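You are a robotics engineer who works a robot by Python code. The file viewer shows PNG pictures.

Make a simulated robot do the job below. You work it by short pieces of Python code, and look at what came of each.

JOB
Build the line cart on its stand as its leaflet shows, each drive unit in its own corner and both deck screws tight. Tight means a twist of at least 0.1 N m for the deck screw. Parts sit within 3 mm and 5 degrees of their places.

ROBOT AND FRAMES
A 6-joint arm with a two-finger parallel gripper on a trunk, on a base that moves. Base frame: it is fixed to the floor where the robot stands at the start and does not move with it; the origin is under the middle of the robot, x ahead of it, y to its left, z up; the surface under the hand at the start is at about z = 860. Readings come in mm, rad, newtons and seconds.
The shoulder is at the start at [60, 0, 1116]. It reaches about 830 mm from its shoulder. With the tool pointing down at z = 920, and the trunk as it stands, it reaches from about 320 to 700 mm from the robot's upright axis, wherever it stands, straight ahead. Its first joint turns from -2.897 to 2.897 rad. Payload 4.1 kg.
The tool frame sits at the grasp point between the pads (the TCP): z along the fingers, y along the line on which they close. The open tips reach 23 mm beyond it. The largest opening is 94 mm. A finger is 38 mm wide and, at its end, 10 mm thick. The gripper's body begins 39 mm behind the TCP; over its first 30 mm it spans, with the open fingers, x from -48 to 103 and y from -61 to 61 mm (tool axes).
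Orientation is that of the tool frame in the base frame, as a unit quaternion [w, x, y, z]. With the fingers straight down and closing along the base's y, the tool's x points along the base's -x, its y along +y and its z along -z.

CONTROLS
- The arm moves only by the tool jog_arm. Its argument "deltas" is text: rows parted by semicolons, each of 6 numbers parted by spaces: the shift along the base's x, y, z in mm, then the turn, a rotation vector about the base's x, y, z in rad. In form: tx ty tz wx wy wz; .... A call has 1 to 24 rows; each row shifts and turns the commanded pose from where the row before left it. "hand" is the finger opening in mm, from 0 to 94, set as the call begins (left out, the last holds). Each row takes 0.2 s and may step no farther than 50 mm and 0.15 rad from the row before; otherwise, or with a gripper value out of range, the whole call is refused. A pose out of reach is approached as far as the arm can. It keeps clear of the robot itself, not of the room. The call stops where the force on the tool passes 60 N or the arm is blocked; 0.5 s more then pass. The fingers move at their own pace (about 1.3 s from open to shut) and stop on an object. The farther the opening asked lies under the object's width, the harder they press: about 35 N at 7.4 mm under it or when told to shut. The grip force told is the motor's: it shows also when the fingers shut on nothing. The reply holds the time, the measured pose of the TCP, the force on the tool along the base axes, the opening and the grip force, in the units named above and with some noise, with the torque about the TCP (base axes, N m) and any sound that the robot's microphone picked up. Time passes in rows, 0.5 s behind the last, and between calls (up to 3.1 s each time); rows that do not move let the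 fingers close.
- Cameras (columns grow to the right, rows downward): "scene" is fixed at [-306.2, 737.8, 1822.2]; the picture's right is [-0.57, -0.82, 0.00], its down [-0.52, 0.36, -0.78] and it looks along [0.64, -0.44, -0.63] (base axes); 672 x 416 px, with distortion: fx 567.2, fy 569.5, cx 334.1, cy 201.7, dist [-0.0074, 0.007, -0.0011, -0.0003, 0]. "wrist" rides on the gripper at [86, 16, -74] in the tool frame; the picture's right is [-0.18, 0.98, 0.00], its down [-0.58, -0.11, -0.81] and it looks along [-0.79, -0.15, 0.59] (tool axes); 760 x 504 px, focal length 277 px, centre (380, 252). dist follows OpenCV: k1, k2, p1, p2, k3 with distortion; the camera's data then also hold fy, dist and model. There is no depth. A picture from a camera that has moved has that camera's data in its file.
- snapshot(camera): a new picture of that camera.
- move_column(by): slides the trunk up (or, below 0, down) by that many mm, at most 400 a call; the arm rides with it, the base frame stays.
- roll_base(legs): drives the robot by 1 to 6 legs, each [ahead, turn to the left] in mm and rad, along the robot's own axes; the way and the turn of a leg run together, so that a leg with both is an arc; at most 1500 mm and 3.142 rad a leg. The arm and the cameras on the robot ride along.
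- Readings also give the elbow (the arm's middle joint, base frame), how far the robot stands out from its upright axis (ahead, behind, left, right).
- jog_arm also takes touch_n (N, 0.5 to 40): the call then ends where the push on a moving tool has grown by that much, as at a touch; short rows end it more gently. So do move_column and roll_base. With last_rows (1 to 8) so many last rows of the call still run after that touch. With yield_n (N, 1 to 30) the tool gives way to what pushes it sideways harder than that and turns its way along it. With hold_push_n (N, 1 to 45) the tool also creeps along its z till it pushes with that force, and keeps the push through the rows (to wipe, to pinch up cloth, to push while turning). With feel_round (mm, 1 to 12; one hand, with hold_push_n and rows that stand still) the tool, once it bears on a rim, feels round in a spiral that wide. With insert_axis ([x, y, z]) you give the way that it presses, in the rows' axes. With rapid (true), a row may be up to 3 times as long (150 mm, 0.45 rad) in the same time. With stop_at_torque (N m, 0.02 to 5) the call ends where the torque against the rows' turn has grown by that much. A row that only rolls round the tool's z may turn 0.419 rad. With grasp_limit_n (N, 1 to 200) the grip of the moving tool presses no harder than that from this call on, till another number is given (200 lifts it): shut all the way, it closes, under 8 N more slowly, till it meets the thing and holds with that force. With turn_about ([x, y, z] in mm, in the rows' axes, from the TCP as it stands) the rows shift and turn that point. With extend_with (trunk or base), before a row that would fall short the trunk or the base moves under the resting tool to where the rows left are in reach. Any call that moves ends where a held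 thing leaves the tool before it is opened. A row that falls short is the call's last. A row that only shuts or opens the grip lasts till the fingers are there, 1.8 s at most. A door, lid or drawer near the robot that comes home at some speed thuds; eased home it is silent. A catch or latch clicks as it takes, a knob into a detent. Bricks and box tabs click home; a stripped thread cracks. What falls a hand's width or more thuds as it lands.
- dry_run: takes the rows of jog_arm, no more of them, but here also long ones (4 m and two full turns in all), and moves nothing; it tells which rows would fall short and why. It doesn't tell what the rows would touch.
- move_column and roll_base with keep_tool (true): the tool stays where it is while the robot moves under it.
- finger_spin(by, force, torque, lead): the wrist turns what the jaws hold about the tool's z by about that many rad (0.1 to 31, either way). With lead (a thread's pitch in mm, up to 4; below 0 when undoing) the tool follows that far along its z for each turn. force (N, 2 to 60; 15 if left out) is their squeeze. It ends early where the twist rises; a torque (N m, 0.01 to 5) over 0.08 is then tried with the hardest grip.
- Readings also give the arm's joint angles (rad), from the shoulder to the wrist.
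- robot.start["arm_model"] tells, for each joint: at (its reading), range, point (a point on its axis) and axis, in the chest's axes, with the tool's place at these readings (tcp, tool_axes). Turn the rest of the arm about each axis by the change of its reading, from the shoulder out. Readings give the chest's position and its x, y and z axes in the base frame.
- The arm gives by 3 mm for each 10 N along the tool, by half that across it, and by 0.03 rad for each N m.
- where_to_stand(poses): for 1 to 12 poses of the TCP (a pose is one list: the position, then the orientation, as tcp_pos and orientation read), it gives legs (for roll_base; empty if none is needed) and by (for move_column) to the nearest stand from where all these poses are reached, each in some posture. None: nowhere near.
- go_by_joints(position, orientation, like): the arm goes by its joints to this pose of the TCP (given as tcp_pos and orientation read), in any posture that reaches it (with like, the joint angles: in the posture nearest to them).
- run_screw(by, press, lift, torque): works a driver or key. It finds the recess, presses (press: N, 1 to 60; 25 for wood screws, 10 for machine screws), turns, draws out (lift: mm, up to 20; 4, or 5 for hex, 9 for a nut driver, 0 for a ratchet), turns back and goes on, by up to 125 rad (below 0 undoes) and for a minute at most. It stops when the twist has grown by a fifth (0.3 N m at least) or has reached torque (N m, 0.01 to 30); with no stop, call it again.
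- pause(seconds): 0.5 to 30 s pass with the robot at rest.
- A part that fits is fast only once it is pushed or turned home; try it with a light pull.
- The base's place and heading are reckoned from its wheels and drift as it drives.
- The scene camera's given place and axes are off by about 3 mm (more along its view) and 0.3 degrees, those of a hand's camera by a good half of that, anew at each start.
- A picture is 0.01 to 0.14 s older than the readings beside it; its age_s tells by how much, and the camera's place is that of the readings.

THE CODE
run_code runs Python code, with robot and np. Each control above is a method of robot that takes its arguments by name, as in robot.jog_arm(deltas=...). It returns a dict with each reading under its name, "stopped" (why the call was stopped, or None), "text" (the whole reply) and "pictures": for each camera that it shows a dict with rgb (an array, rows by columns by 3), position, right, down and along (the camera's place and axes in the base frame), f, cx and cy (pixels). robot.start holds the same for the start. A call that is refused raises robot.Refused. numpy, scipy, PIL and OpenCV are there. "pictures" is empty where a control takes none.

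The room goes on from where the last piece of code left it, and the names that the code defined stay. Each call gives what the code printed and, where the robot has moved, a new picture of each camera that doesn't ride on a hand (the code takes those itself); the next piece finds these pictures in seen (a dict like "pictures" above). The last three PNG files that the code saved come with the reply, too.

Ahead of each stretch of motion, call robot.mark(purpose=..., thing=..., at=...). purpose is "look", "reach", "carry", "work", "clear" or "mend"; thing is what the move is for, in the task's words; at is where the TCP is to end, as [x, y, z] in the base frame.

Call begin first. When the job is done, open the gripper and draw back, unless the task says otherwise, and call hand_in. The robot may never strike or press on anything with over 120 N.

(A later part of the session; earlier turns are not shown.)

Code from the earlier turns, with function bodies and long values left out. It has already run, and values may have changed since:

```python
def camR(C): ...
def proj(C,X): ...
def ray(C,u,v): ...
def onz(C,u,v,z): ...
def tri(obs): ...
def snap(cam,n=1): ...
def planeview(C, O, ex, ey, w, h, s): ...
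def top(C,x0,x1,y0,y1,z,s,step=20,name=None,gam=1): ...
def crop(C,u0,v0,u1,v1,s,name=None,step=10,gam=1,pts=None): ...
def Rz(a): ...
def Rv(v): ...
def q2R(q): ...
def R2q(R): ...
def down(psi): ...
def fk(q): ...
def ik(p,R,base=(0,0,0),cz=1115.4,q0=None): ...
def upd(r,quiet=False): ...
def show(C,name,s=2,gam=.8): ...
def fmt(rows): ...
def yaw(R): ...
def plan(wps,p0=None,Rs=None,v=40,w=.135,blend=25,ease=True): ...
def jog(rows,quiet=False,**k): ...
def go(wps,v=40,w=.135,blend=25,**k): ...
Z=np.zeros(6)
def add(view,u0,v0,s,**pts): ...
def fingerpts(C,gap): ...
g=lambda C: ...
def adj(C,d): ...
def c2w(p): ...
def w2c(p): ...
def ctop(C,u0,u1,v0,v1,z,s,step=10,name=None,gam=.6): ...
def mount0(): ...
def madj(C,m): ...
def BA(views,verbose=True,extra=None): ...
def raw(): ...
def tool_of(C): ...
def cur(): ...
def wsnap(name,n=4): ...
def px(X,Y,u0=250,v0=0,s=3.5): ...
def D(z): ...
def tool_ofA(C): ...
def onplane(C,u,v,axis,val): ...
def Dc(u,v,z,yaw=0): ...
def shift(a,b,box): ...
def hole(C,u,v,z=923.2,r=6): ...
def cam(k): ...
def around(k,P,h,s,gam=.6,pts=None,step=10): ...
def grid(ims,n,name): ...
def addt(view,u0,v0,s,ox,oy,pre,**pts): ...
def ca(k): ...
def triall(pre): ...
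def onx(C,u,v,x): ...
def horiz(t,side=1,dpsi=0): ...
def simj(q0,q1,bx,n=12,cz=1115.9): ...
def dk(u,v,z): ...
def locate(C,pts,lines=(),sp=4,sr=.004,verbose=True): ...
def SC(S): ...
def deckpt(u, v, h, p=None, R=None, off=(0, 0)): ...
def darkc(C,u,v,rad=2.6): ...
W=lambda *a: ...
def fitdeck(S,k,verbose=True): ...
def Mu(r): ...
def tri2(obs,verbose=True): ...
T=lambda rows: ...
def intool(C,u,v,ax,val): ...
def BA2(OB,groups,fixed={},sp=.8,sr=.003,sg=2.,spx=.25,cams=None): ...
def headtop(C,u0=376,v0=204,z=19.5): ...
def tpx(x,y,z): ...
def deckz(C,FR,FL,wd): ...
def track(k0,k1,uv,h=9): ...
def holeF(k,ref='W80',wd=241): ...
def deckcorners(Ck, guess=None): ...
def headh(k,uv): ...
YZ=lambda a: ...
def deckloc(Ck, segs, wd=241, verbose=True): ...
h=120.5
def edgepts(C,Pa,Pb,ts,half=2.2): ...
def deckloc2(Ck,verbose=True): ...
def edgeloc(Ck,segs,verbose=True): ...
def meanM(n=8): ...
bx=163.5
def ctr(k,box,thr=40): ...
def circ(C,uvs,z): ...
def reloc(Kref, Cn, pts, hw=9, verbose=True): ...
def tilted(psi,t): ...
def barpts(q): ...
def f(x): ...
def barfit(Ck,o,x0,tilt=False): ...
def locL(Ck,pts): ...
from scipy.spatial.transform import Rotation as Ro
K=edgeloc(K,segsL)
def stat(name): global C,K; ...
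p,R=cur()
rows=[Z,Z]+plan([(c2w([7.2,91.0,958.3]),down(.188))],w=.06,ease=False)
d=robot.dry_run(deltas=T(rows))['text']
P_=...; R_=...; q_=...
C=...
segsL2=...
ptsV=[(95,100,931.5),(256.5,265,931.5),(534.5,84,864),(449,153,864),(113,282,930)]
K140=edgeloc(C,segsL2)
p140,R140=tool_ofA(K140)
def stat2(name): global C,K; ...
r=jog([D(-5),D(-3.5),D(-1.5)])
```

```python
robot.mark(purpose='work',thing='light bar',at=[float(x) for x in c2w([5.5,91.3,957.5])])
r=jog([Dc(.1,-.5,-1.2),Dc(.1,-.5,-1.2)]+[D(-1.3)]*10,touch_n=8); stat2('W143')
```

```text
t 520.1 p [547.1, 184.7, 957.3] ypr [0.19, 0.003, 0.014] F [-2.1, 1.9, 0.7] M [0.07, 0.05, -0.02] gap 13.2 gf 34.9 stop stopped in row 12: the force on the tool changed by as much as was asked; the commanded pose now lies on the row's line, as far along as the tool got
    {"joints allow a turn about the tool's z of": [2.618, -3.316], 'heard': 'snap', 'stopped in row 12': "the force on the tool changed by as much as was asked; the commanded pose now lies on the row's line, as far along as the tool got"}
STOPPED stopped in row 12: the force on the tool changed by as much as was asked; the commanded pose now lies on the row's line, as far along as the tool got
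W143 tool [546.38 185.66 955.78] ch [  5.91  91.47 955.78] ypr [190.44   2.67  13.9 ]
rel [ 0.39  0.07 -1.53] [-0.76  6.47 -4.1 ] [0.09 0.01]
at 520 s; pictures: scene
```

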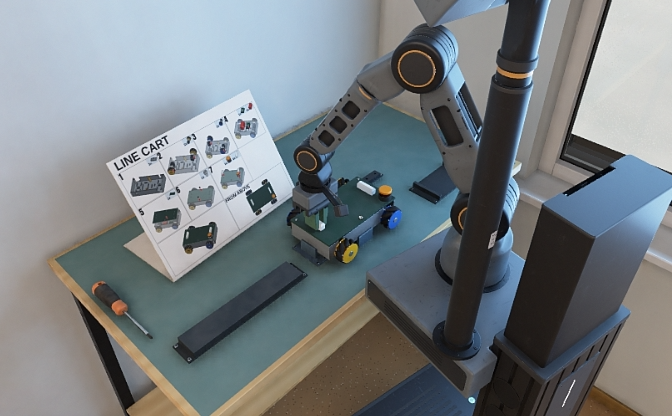

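```python
r=jog([Z]*6,hold_push_n=20); stat2('W144')
fz=r['contact_force'][2]
r=jog([D(fz*.15),D(fz*.14),Z,Z,Z]); stat2('W145')
```

```text
t 521.6 p [547.1, 184.7, 957.3] ypr [0.188, -0.002, 0.016] F [-2.6, 3.0, 21.1] M [-0.02, 0.24, -0.02] gap 13.2 gf 35.1 stop None
    {'mean force': [-2.66, 3.1, 17.53], "joints allow a turn about the tool's z of": [2.618, -3.316]}
W144 tool [547.1  184.6  956.48] ch [  6.42  90.29 956.48] ypr [189.33  -1.99  14.95]
rel [ 0.35 -0.04 -1.61] [ 0.54  3.04 -3.54] [0.12 0.02]
t 522.7 p [547.1, 184.7, 957.3] ypr [0.188, -0.003, 0.012] F [-1.5, 3.1, 3.0] M [0.13, 0.2, -0.04] gap 13.2 gf 35.1 stop None
    {'mean force': [-0.99, 3.34, 2.53], "joints allow a turn about the tool's z of": [2.618, -3.316]}
W145 tool [547.12 184.72 956.5 ] ch [  6.47  90.41 956.5 ] ypr [189.05  -1.86  12.87]
rel [ 0.33 -0.04 -1.6 ] [-1.59  2.84 -3.69] [0.11 0.04]
at 523 s; pictures: scene
```

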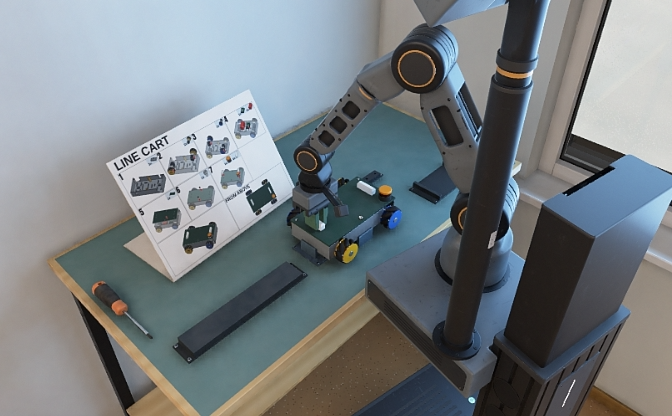

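```python
r=jog([np.array([-.05,.5,.9,0,.004,0]),D(.9),Z,Z,Z,Z]); stat2('W146')
```

```text
t 524.0 p [547.2, 184.8, 957.3] ypr [0.188, 0.001, 0.012] F [-0.4, 2.7, -0.2] M [0.2, -0.02, -0.01] gap 13.2 gf 34.8 stop None
    {'mean force': [-0.98, 3.29, 0.08], "joints allow a turn about the tool's z of": [2.618, -3.316]}
W146 tool [546.41 185.71 956.03] ch [  5.96  91.51 956.03] ypr [189.1    2.57  12.14]
rel [ 0.4   0.01 -1.53] [-3.31  7.03 -4.63] [ 0.35 -0.11]
at 524 s; pictures: scene
```

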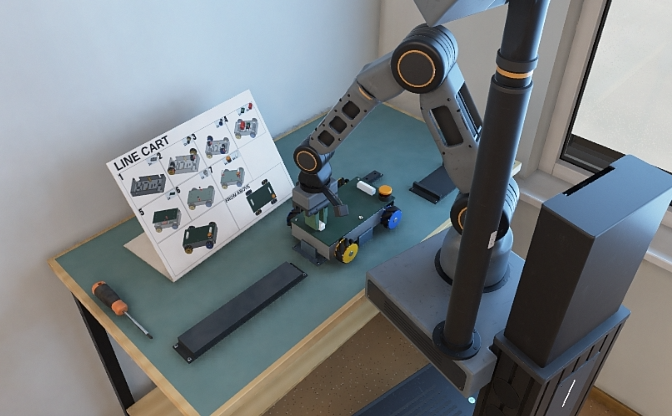

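```python
r=jog([np.array([-.05,.6,.6,.003,0,0]),D(.6),Z,Z,Z,Z]); stat2('W147')
```

```text
t 525.3 p [547.2, 184.8, 957.3] ypr [0.188, 0.001, 0.012] F [-0.2, -0.6, -6.3] M [0.03, -0.03, -0.01] gap 13.2 gf 34.8 stop None
    {'mean force': [-0.28, 0.33, -6.18], "joints allow a turn about the tool's z of": [2.618, -3.316]}
W147 tool [546.42 185.69 956.04] ch [  5.96  91.5  956.04] ypr [188.86   2.52  12.33]
rel [ 0.38  0.03 -1.5 ] [-2.94  6.75 -4.71] [0.19 0.  ]
at 525 s; pictures: scene
```

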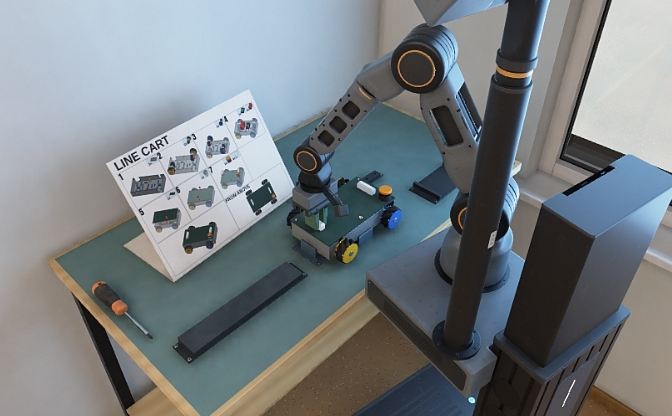

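```python
robot.mark(purpose='reach',thing='beacon',at=[529.3,-13.2,963.])
p,R=cur()
rows=[D(-1.5),Z,Z]+plan([(p+[0,-2,38],down(.19)),(np.array([530.5,-8,995.]),down(.19)),(np.array([530,-12.5,965.]),down(.19))],v=40)
r=jog(rows,hand=46)
C=wsnap('W148',8); crop(C,320,130,450,290,7,'a.png',gam=.7,step=5)
print(shift('W128','W148',(362,170,400,210)))
```

```text
t 528.0 p [532.5, -9.5, 966.7] ypr [0.188, 0.002, 0.0] F [0.8, -0.1, -0.1] M [0.01, -0.01, 0.0] gap 46.3 gf 0.1 stop None
    {"joints allow a turn about the tool's z of": [3.142, -2.793]}
W148 tool [532.89  -9.97 965.97] ch [-44.65 -97.99 965.97] ypr [189.6    0.99   0.67]
Traceback (most recent call last):
  File "code200", line 6, in <module>
    print(shift('W128','W148',(362,170,400,210)))
          ~~~~~^^^^^^^^^^^^^^^^^^^^^^^^^^^^^^^^^
  File "code42", line 7, in shift
    cv2.findTransformECC(A_,B_,w,cv2.MOTION_TRANSLATION,(3,100,1e-6),None,3); return w[:,2]
    ~~~~~~~~~~~~~~~~~~~~^^^^^^^^^^^^^^^^^^^^^^^^^^^^^^^^^^^^^^^^^^^^^^^^^^^^
cv2.error: OpenCV(4.12.0) /io/opencv/modules/video/src/ecc.cpp:589: error: (-7:Iterations do not converge) The algorithm stopped before its convergence. The correlation is going to be minimized. Images may be uncorrelated or non-overlapped in function 'findTransformECC'
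at 528 s; pictures: scene, a.png
```

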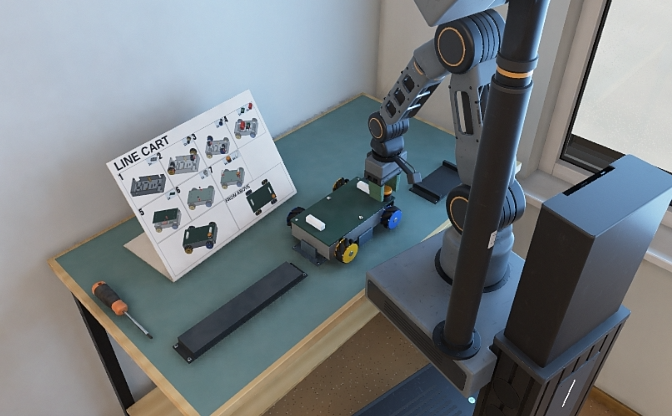

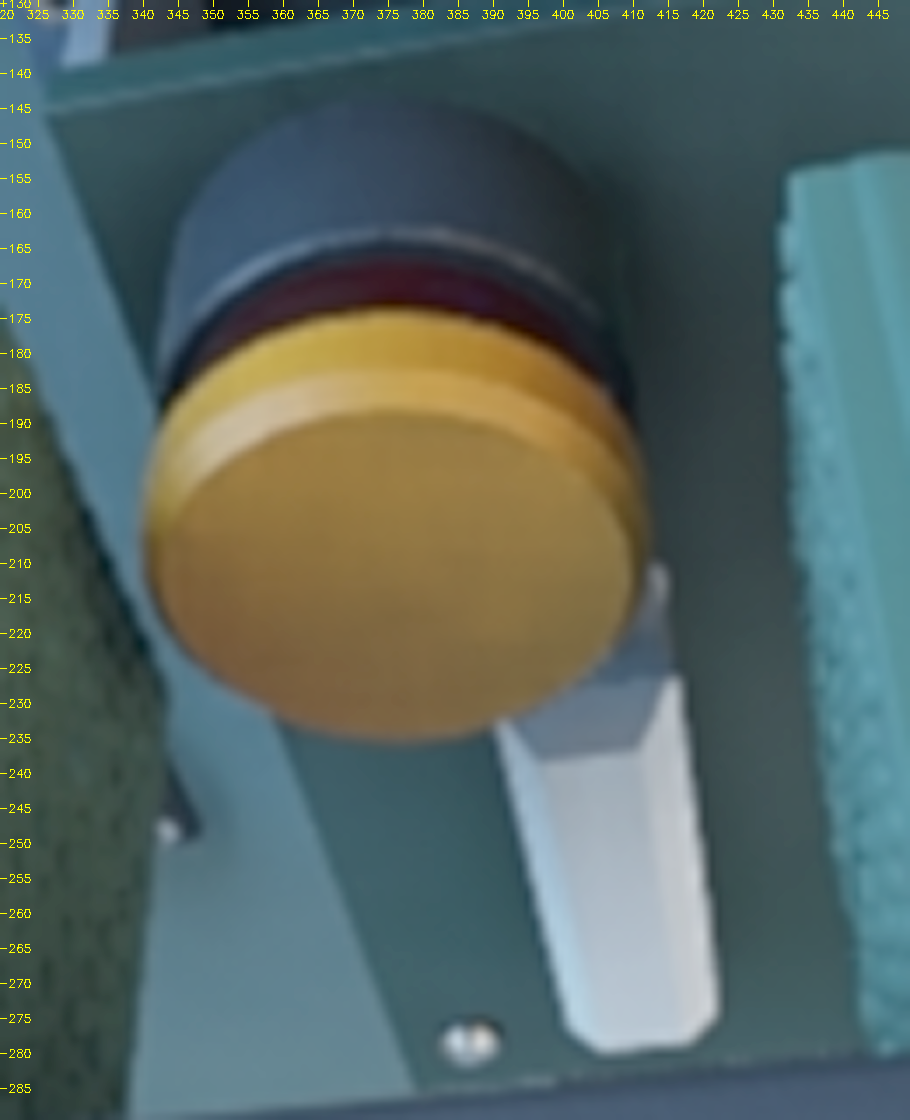

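```python
def beaconc(Ck):
    im=Ck['rgb'].astype(float); m=((im[...,0]-im[...,2])>12); m[:170]=0; m[262:]=0; m[:,:330]=0; m[:,432:]=0
    ys,xs=np.nonzero(m); return xs.mean(),ys.mean(),intool(Ck,xs.mean(),ys.mean(),0,0)
print(beaconc(cam('W128')),beaconc(C))
r=jog([Dc(-1.6,-1.1,-2.5),Dc(-1.0,-.7,-1.5)])
C=wsnap('W149',8); print(beaconc(C)); crop(C,320,130,450,290,6,'a.png',gam=.7,step=5)
```

```text
(np.float64(382.00997581620317), np.float64(217.00665054413543), array([ 0.  , -0.11,  9.36])) (np.float64(376.1857492521077), np.float64(203.25401142235518), array([ 0.  , -2.8 , 18.47]))
t 528.7 p [530.1, -15.3, 962.3] ypr [0.188, 0.0, -0.002] F [-0.8, -0.2, -0.5] M [0.01, -0.02, 0.0] gap 46.3 gf 0.1 stop None
    {"joints allow a turn about the tool's z of": [3.142, -2.793]}
W149 tool [529.68 -13.98 962.46] ch [ -48.57 -101.32  962.46] ypr [189.42   1.1    0.79]
(np.float64(384.12322946175635), np.float64(213.60764872521247), array([ 0.  ,  0.85, 11.25]))
at 529 s; pictures: scene, a.png
```

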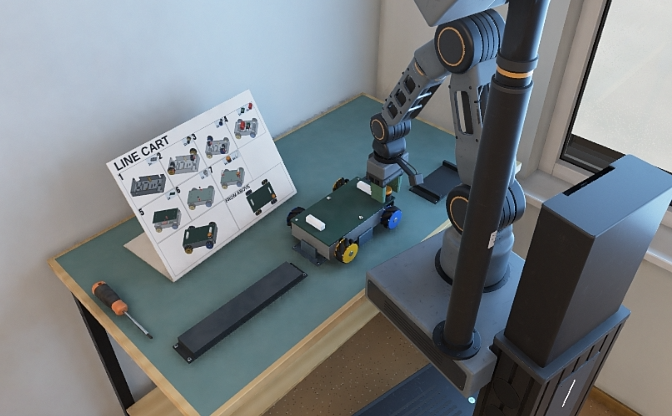

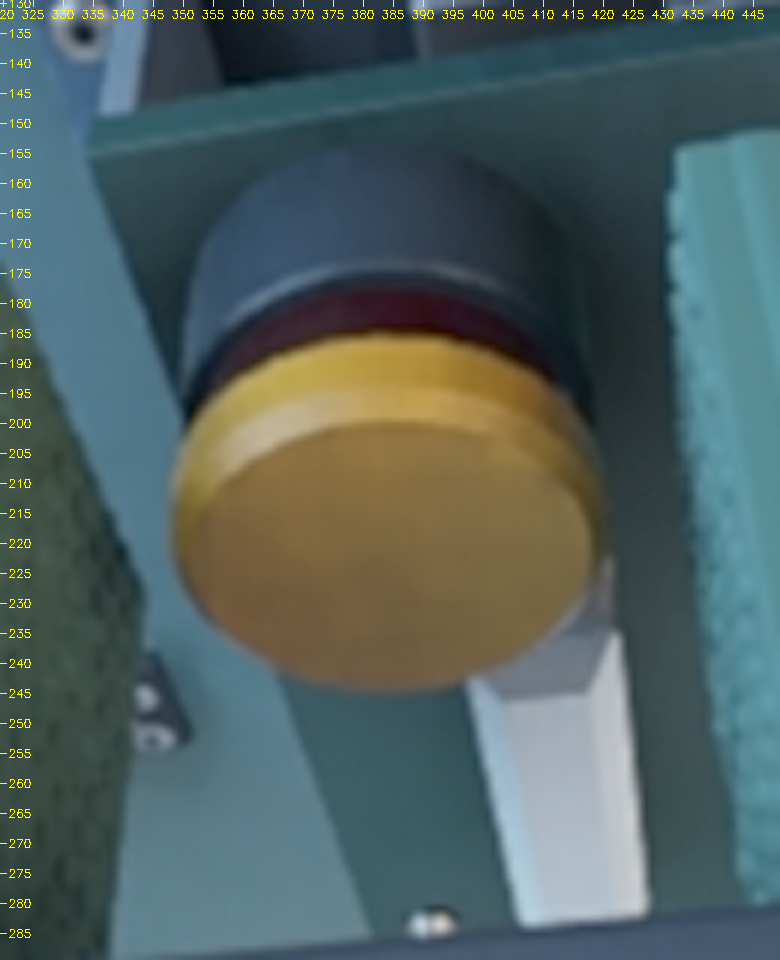

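```python
robot.mark(purpose='work',thing='beacon',at=[529.3,-13.2,963.])
r=jog([Dc(0,.7,0),Z,Z,Z,Z,Z],hand=0,grasp_limit_n=20)
C=wsnap('W150',6)
F=np.array(r['contact_force'])
r=jog([np.r_[F[:2]*.15,.8,0,0,0],D(.8),Z,Z,Z,Z])
if r['mean force'][2]>-4.5 and 'heard' not in r:
    r=jog([D(.7),Z,Z,Z,Z])
C=wsnap('W151',6); print(shift('W150','W151',(560,100,640,160)))
```

```text
t 531.6 p [529.1, -12.3, 962.4] ypr [0.188, 0.0, -0.002] F [-0.5, 1.7, 0.4] M [-0.03, 0.01, 0.0] gap 30.6 gf 20.4 stop None
    {'mean force': [-0.56, 0.69, 0.17], "joints allow a turn about the tool's z of": [3.142, -2.793]}
W150 tool [529.75 -12.07 962.05] ch [-48.14 -99.46 962.05] ypr [188.36   0.1    0.67]
t 532.9 p [529.1, -12.3, 962.4] ypr [0.188, 0.0, -0.002] F [1.9, 2.6, -1.5] M [0.01, -0.05, -0.03] gap 30.6 gf 20.2 stop None
    {'mean force': [1.73, 2.68, -1.41], "joints allow a turn about the tool's z of": [3.142, -2.793]}
t 534.0 p [528.8, -12.5, 962.4] ypr [0.188, 0.0, -0.002] F [3.3, 6.1, -3.9] M [0.01, -0.04, -0.06] gap 30.6 gf 20.1 stop None
    {'mean force': [2.99, 5.04, -4.18], "joints allow a turn about the tool's z of": [3.142, -2.793]}
W151 tool [529.49 -12.26 962.  ] ch [-48.43 -99.59 962.  ] ypr [188.    -0.55   1.09]
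[-0.1   0.09]
at 534 s; pictures: scene
```

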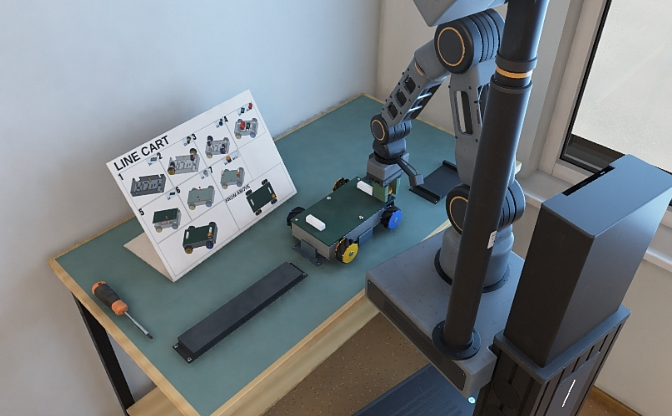

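```python
p,R=cur()
print(p)
robot.mark(purpose='clear',thing='beacon',at=[500,-40,1060])
r=jog([np.array([.4,.7,-1.5,0,0,0]),Z,Z]+plan([(p+[0,0,50],down(.19)),(np.array([500,-40,1060.]),down(.19))]),hand=50)
try:
    print(r['text'])
except Exception as e:
    print(e)
W=wsnap('W152',3)
```

```text
[529.49 -12.26 962.  ]
t 535.9 p [500.0, -42.4, 1060.0] ypr [0.188, -0.0, 0.002] F [0.9, -0.3, 0.4] M [-0.03, 0.0, 0.01] gap 49.7 gf 0.2 stop None
    {"joints allow a turn about the tool's z of": [3.316, -2.618]}
t: 535.9
tcp_pos: [500.0, -42.4, 1060.0]
orientation: [0.0, -0.094, 0.996, 0.001]
contact_force: [0.9, -0.3, 0.4]
moment: [-0.03, 0.0, 0.01]
finger_gap: 49.7
gripper_force: 0.2
joint angles: [0.15, -0.119, 0.0, 2.409, 0.002, 0.852, -0.342]
elbow: [227.7, -1.6, 1428.1]
joints allow a turn about the tool's z of: [3.316, -2.618]
trunk travel left (down, up): [-546.0, 44.0]
robot x, y, heading: [163.5, -1.6, -0.002]
stands out: [384.0, 255.0, 276.0, 268.0]
chest position: [165.3, -0.2, 1116.1]
chest axes: [[1.0, -0.003, -0.0001], [0.003, 1.0, 0.0], [0.0001, 0.0, 1.0]]
W152 tool [ 499.62  -41.5  1058.84] ch [ -83.33 -122.59 1058.84] ypr [188.93  -0.92   0.9 ]
at 536 s; pictures: scene
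```

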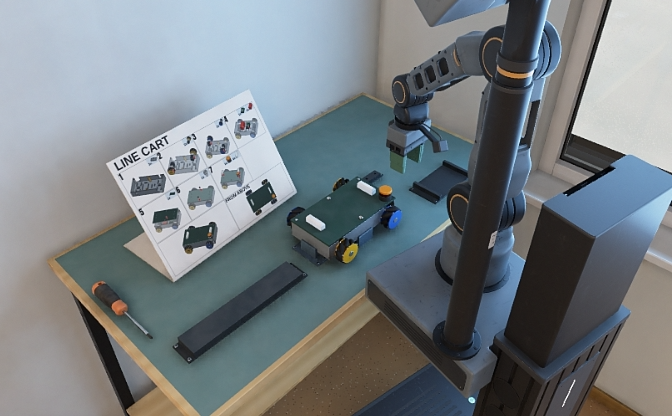

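```python
S=snap('scene',4)
crop(S,270,155,420,280,6,'a.png')
Wc=snap('wrist',4)
show(Wc,'b.png')
crop(S,140,150,310,275,6,'c.png')
```

```text
at 536 s; pictures: a.png, b.png, c.png
```

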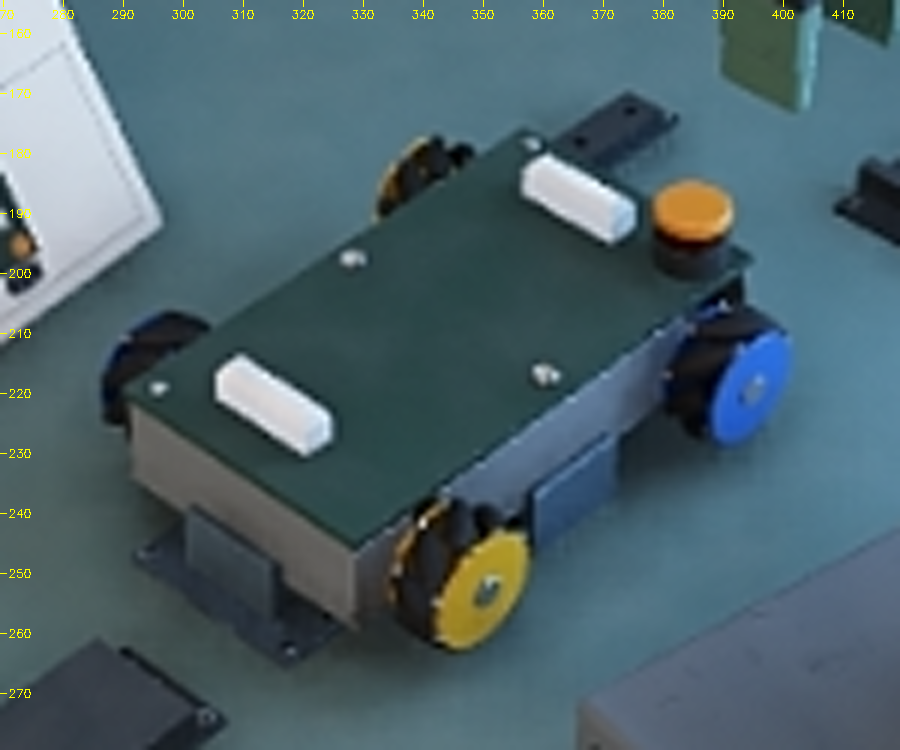

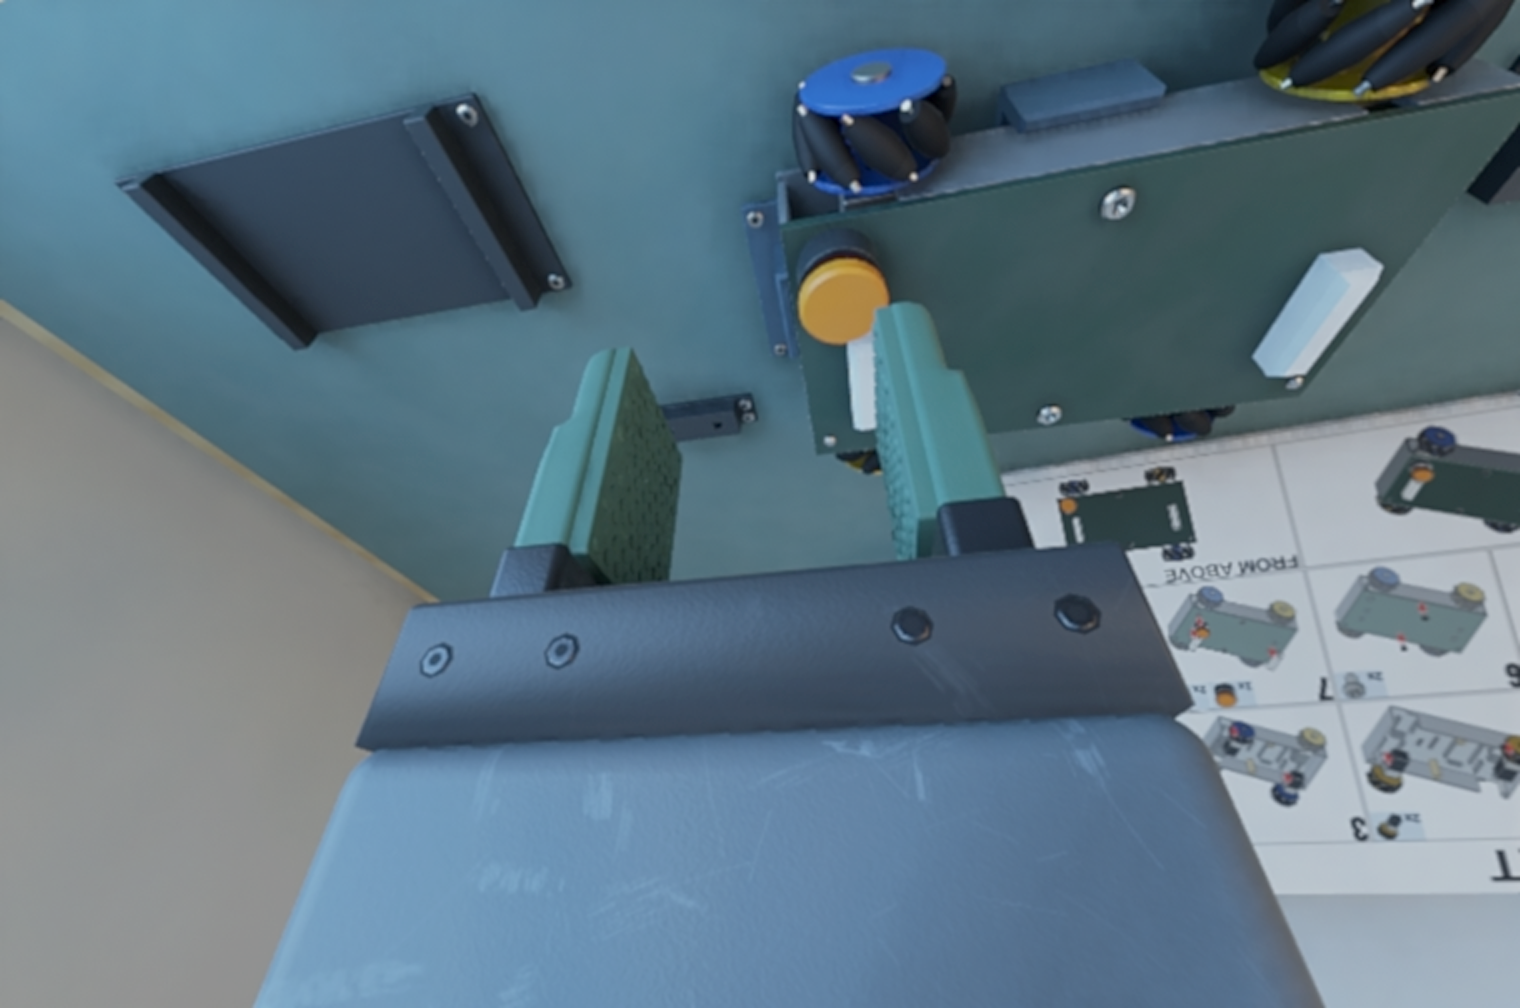

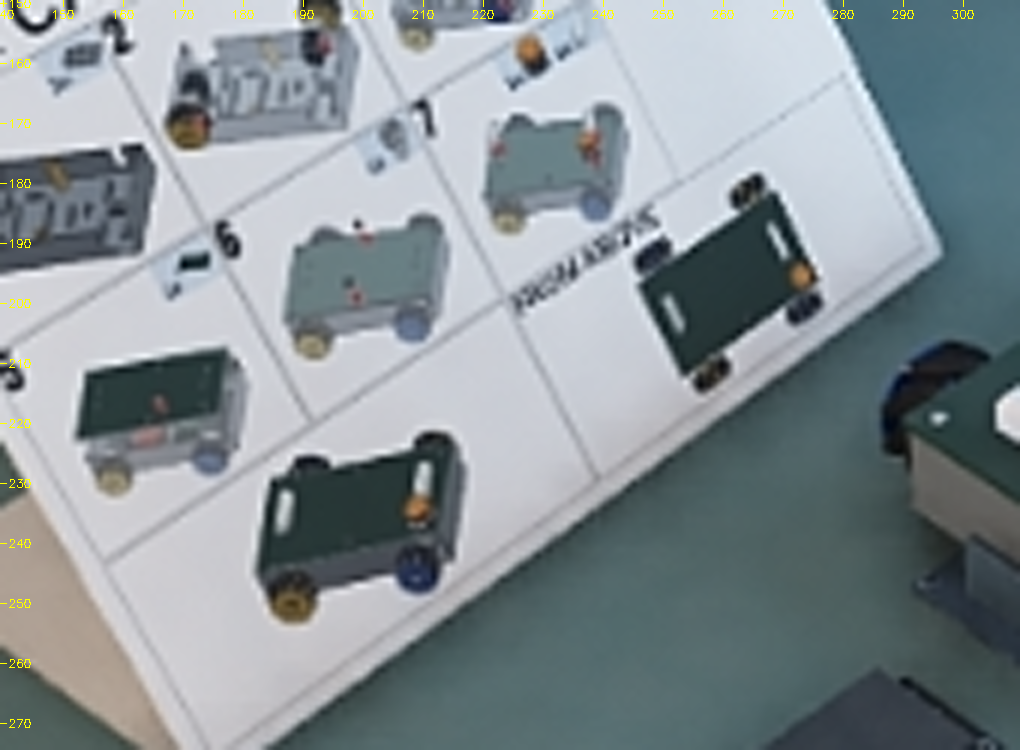

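Request:
hand_in()

```text
Handed in.
```

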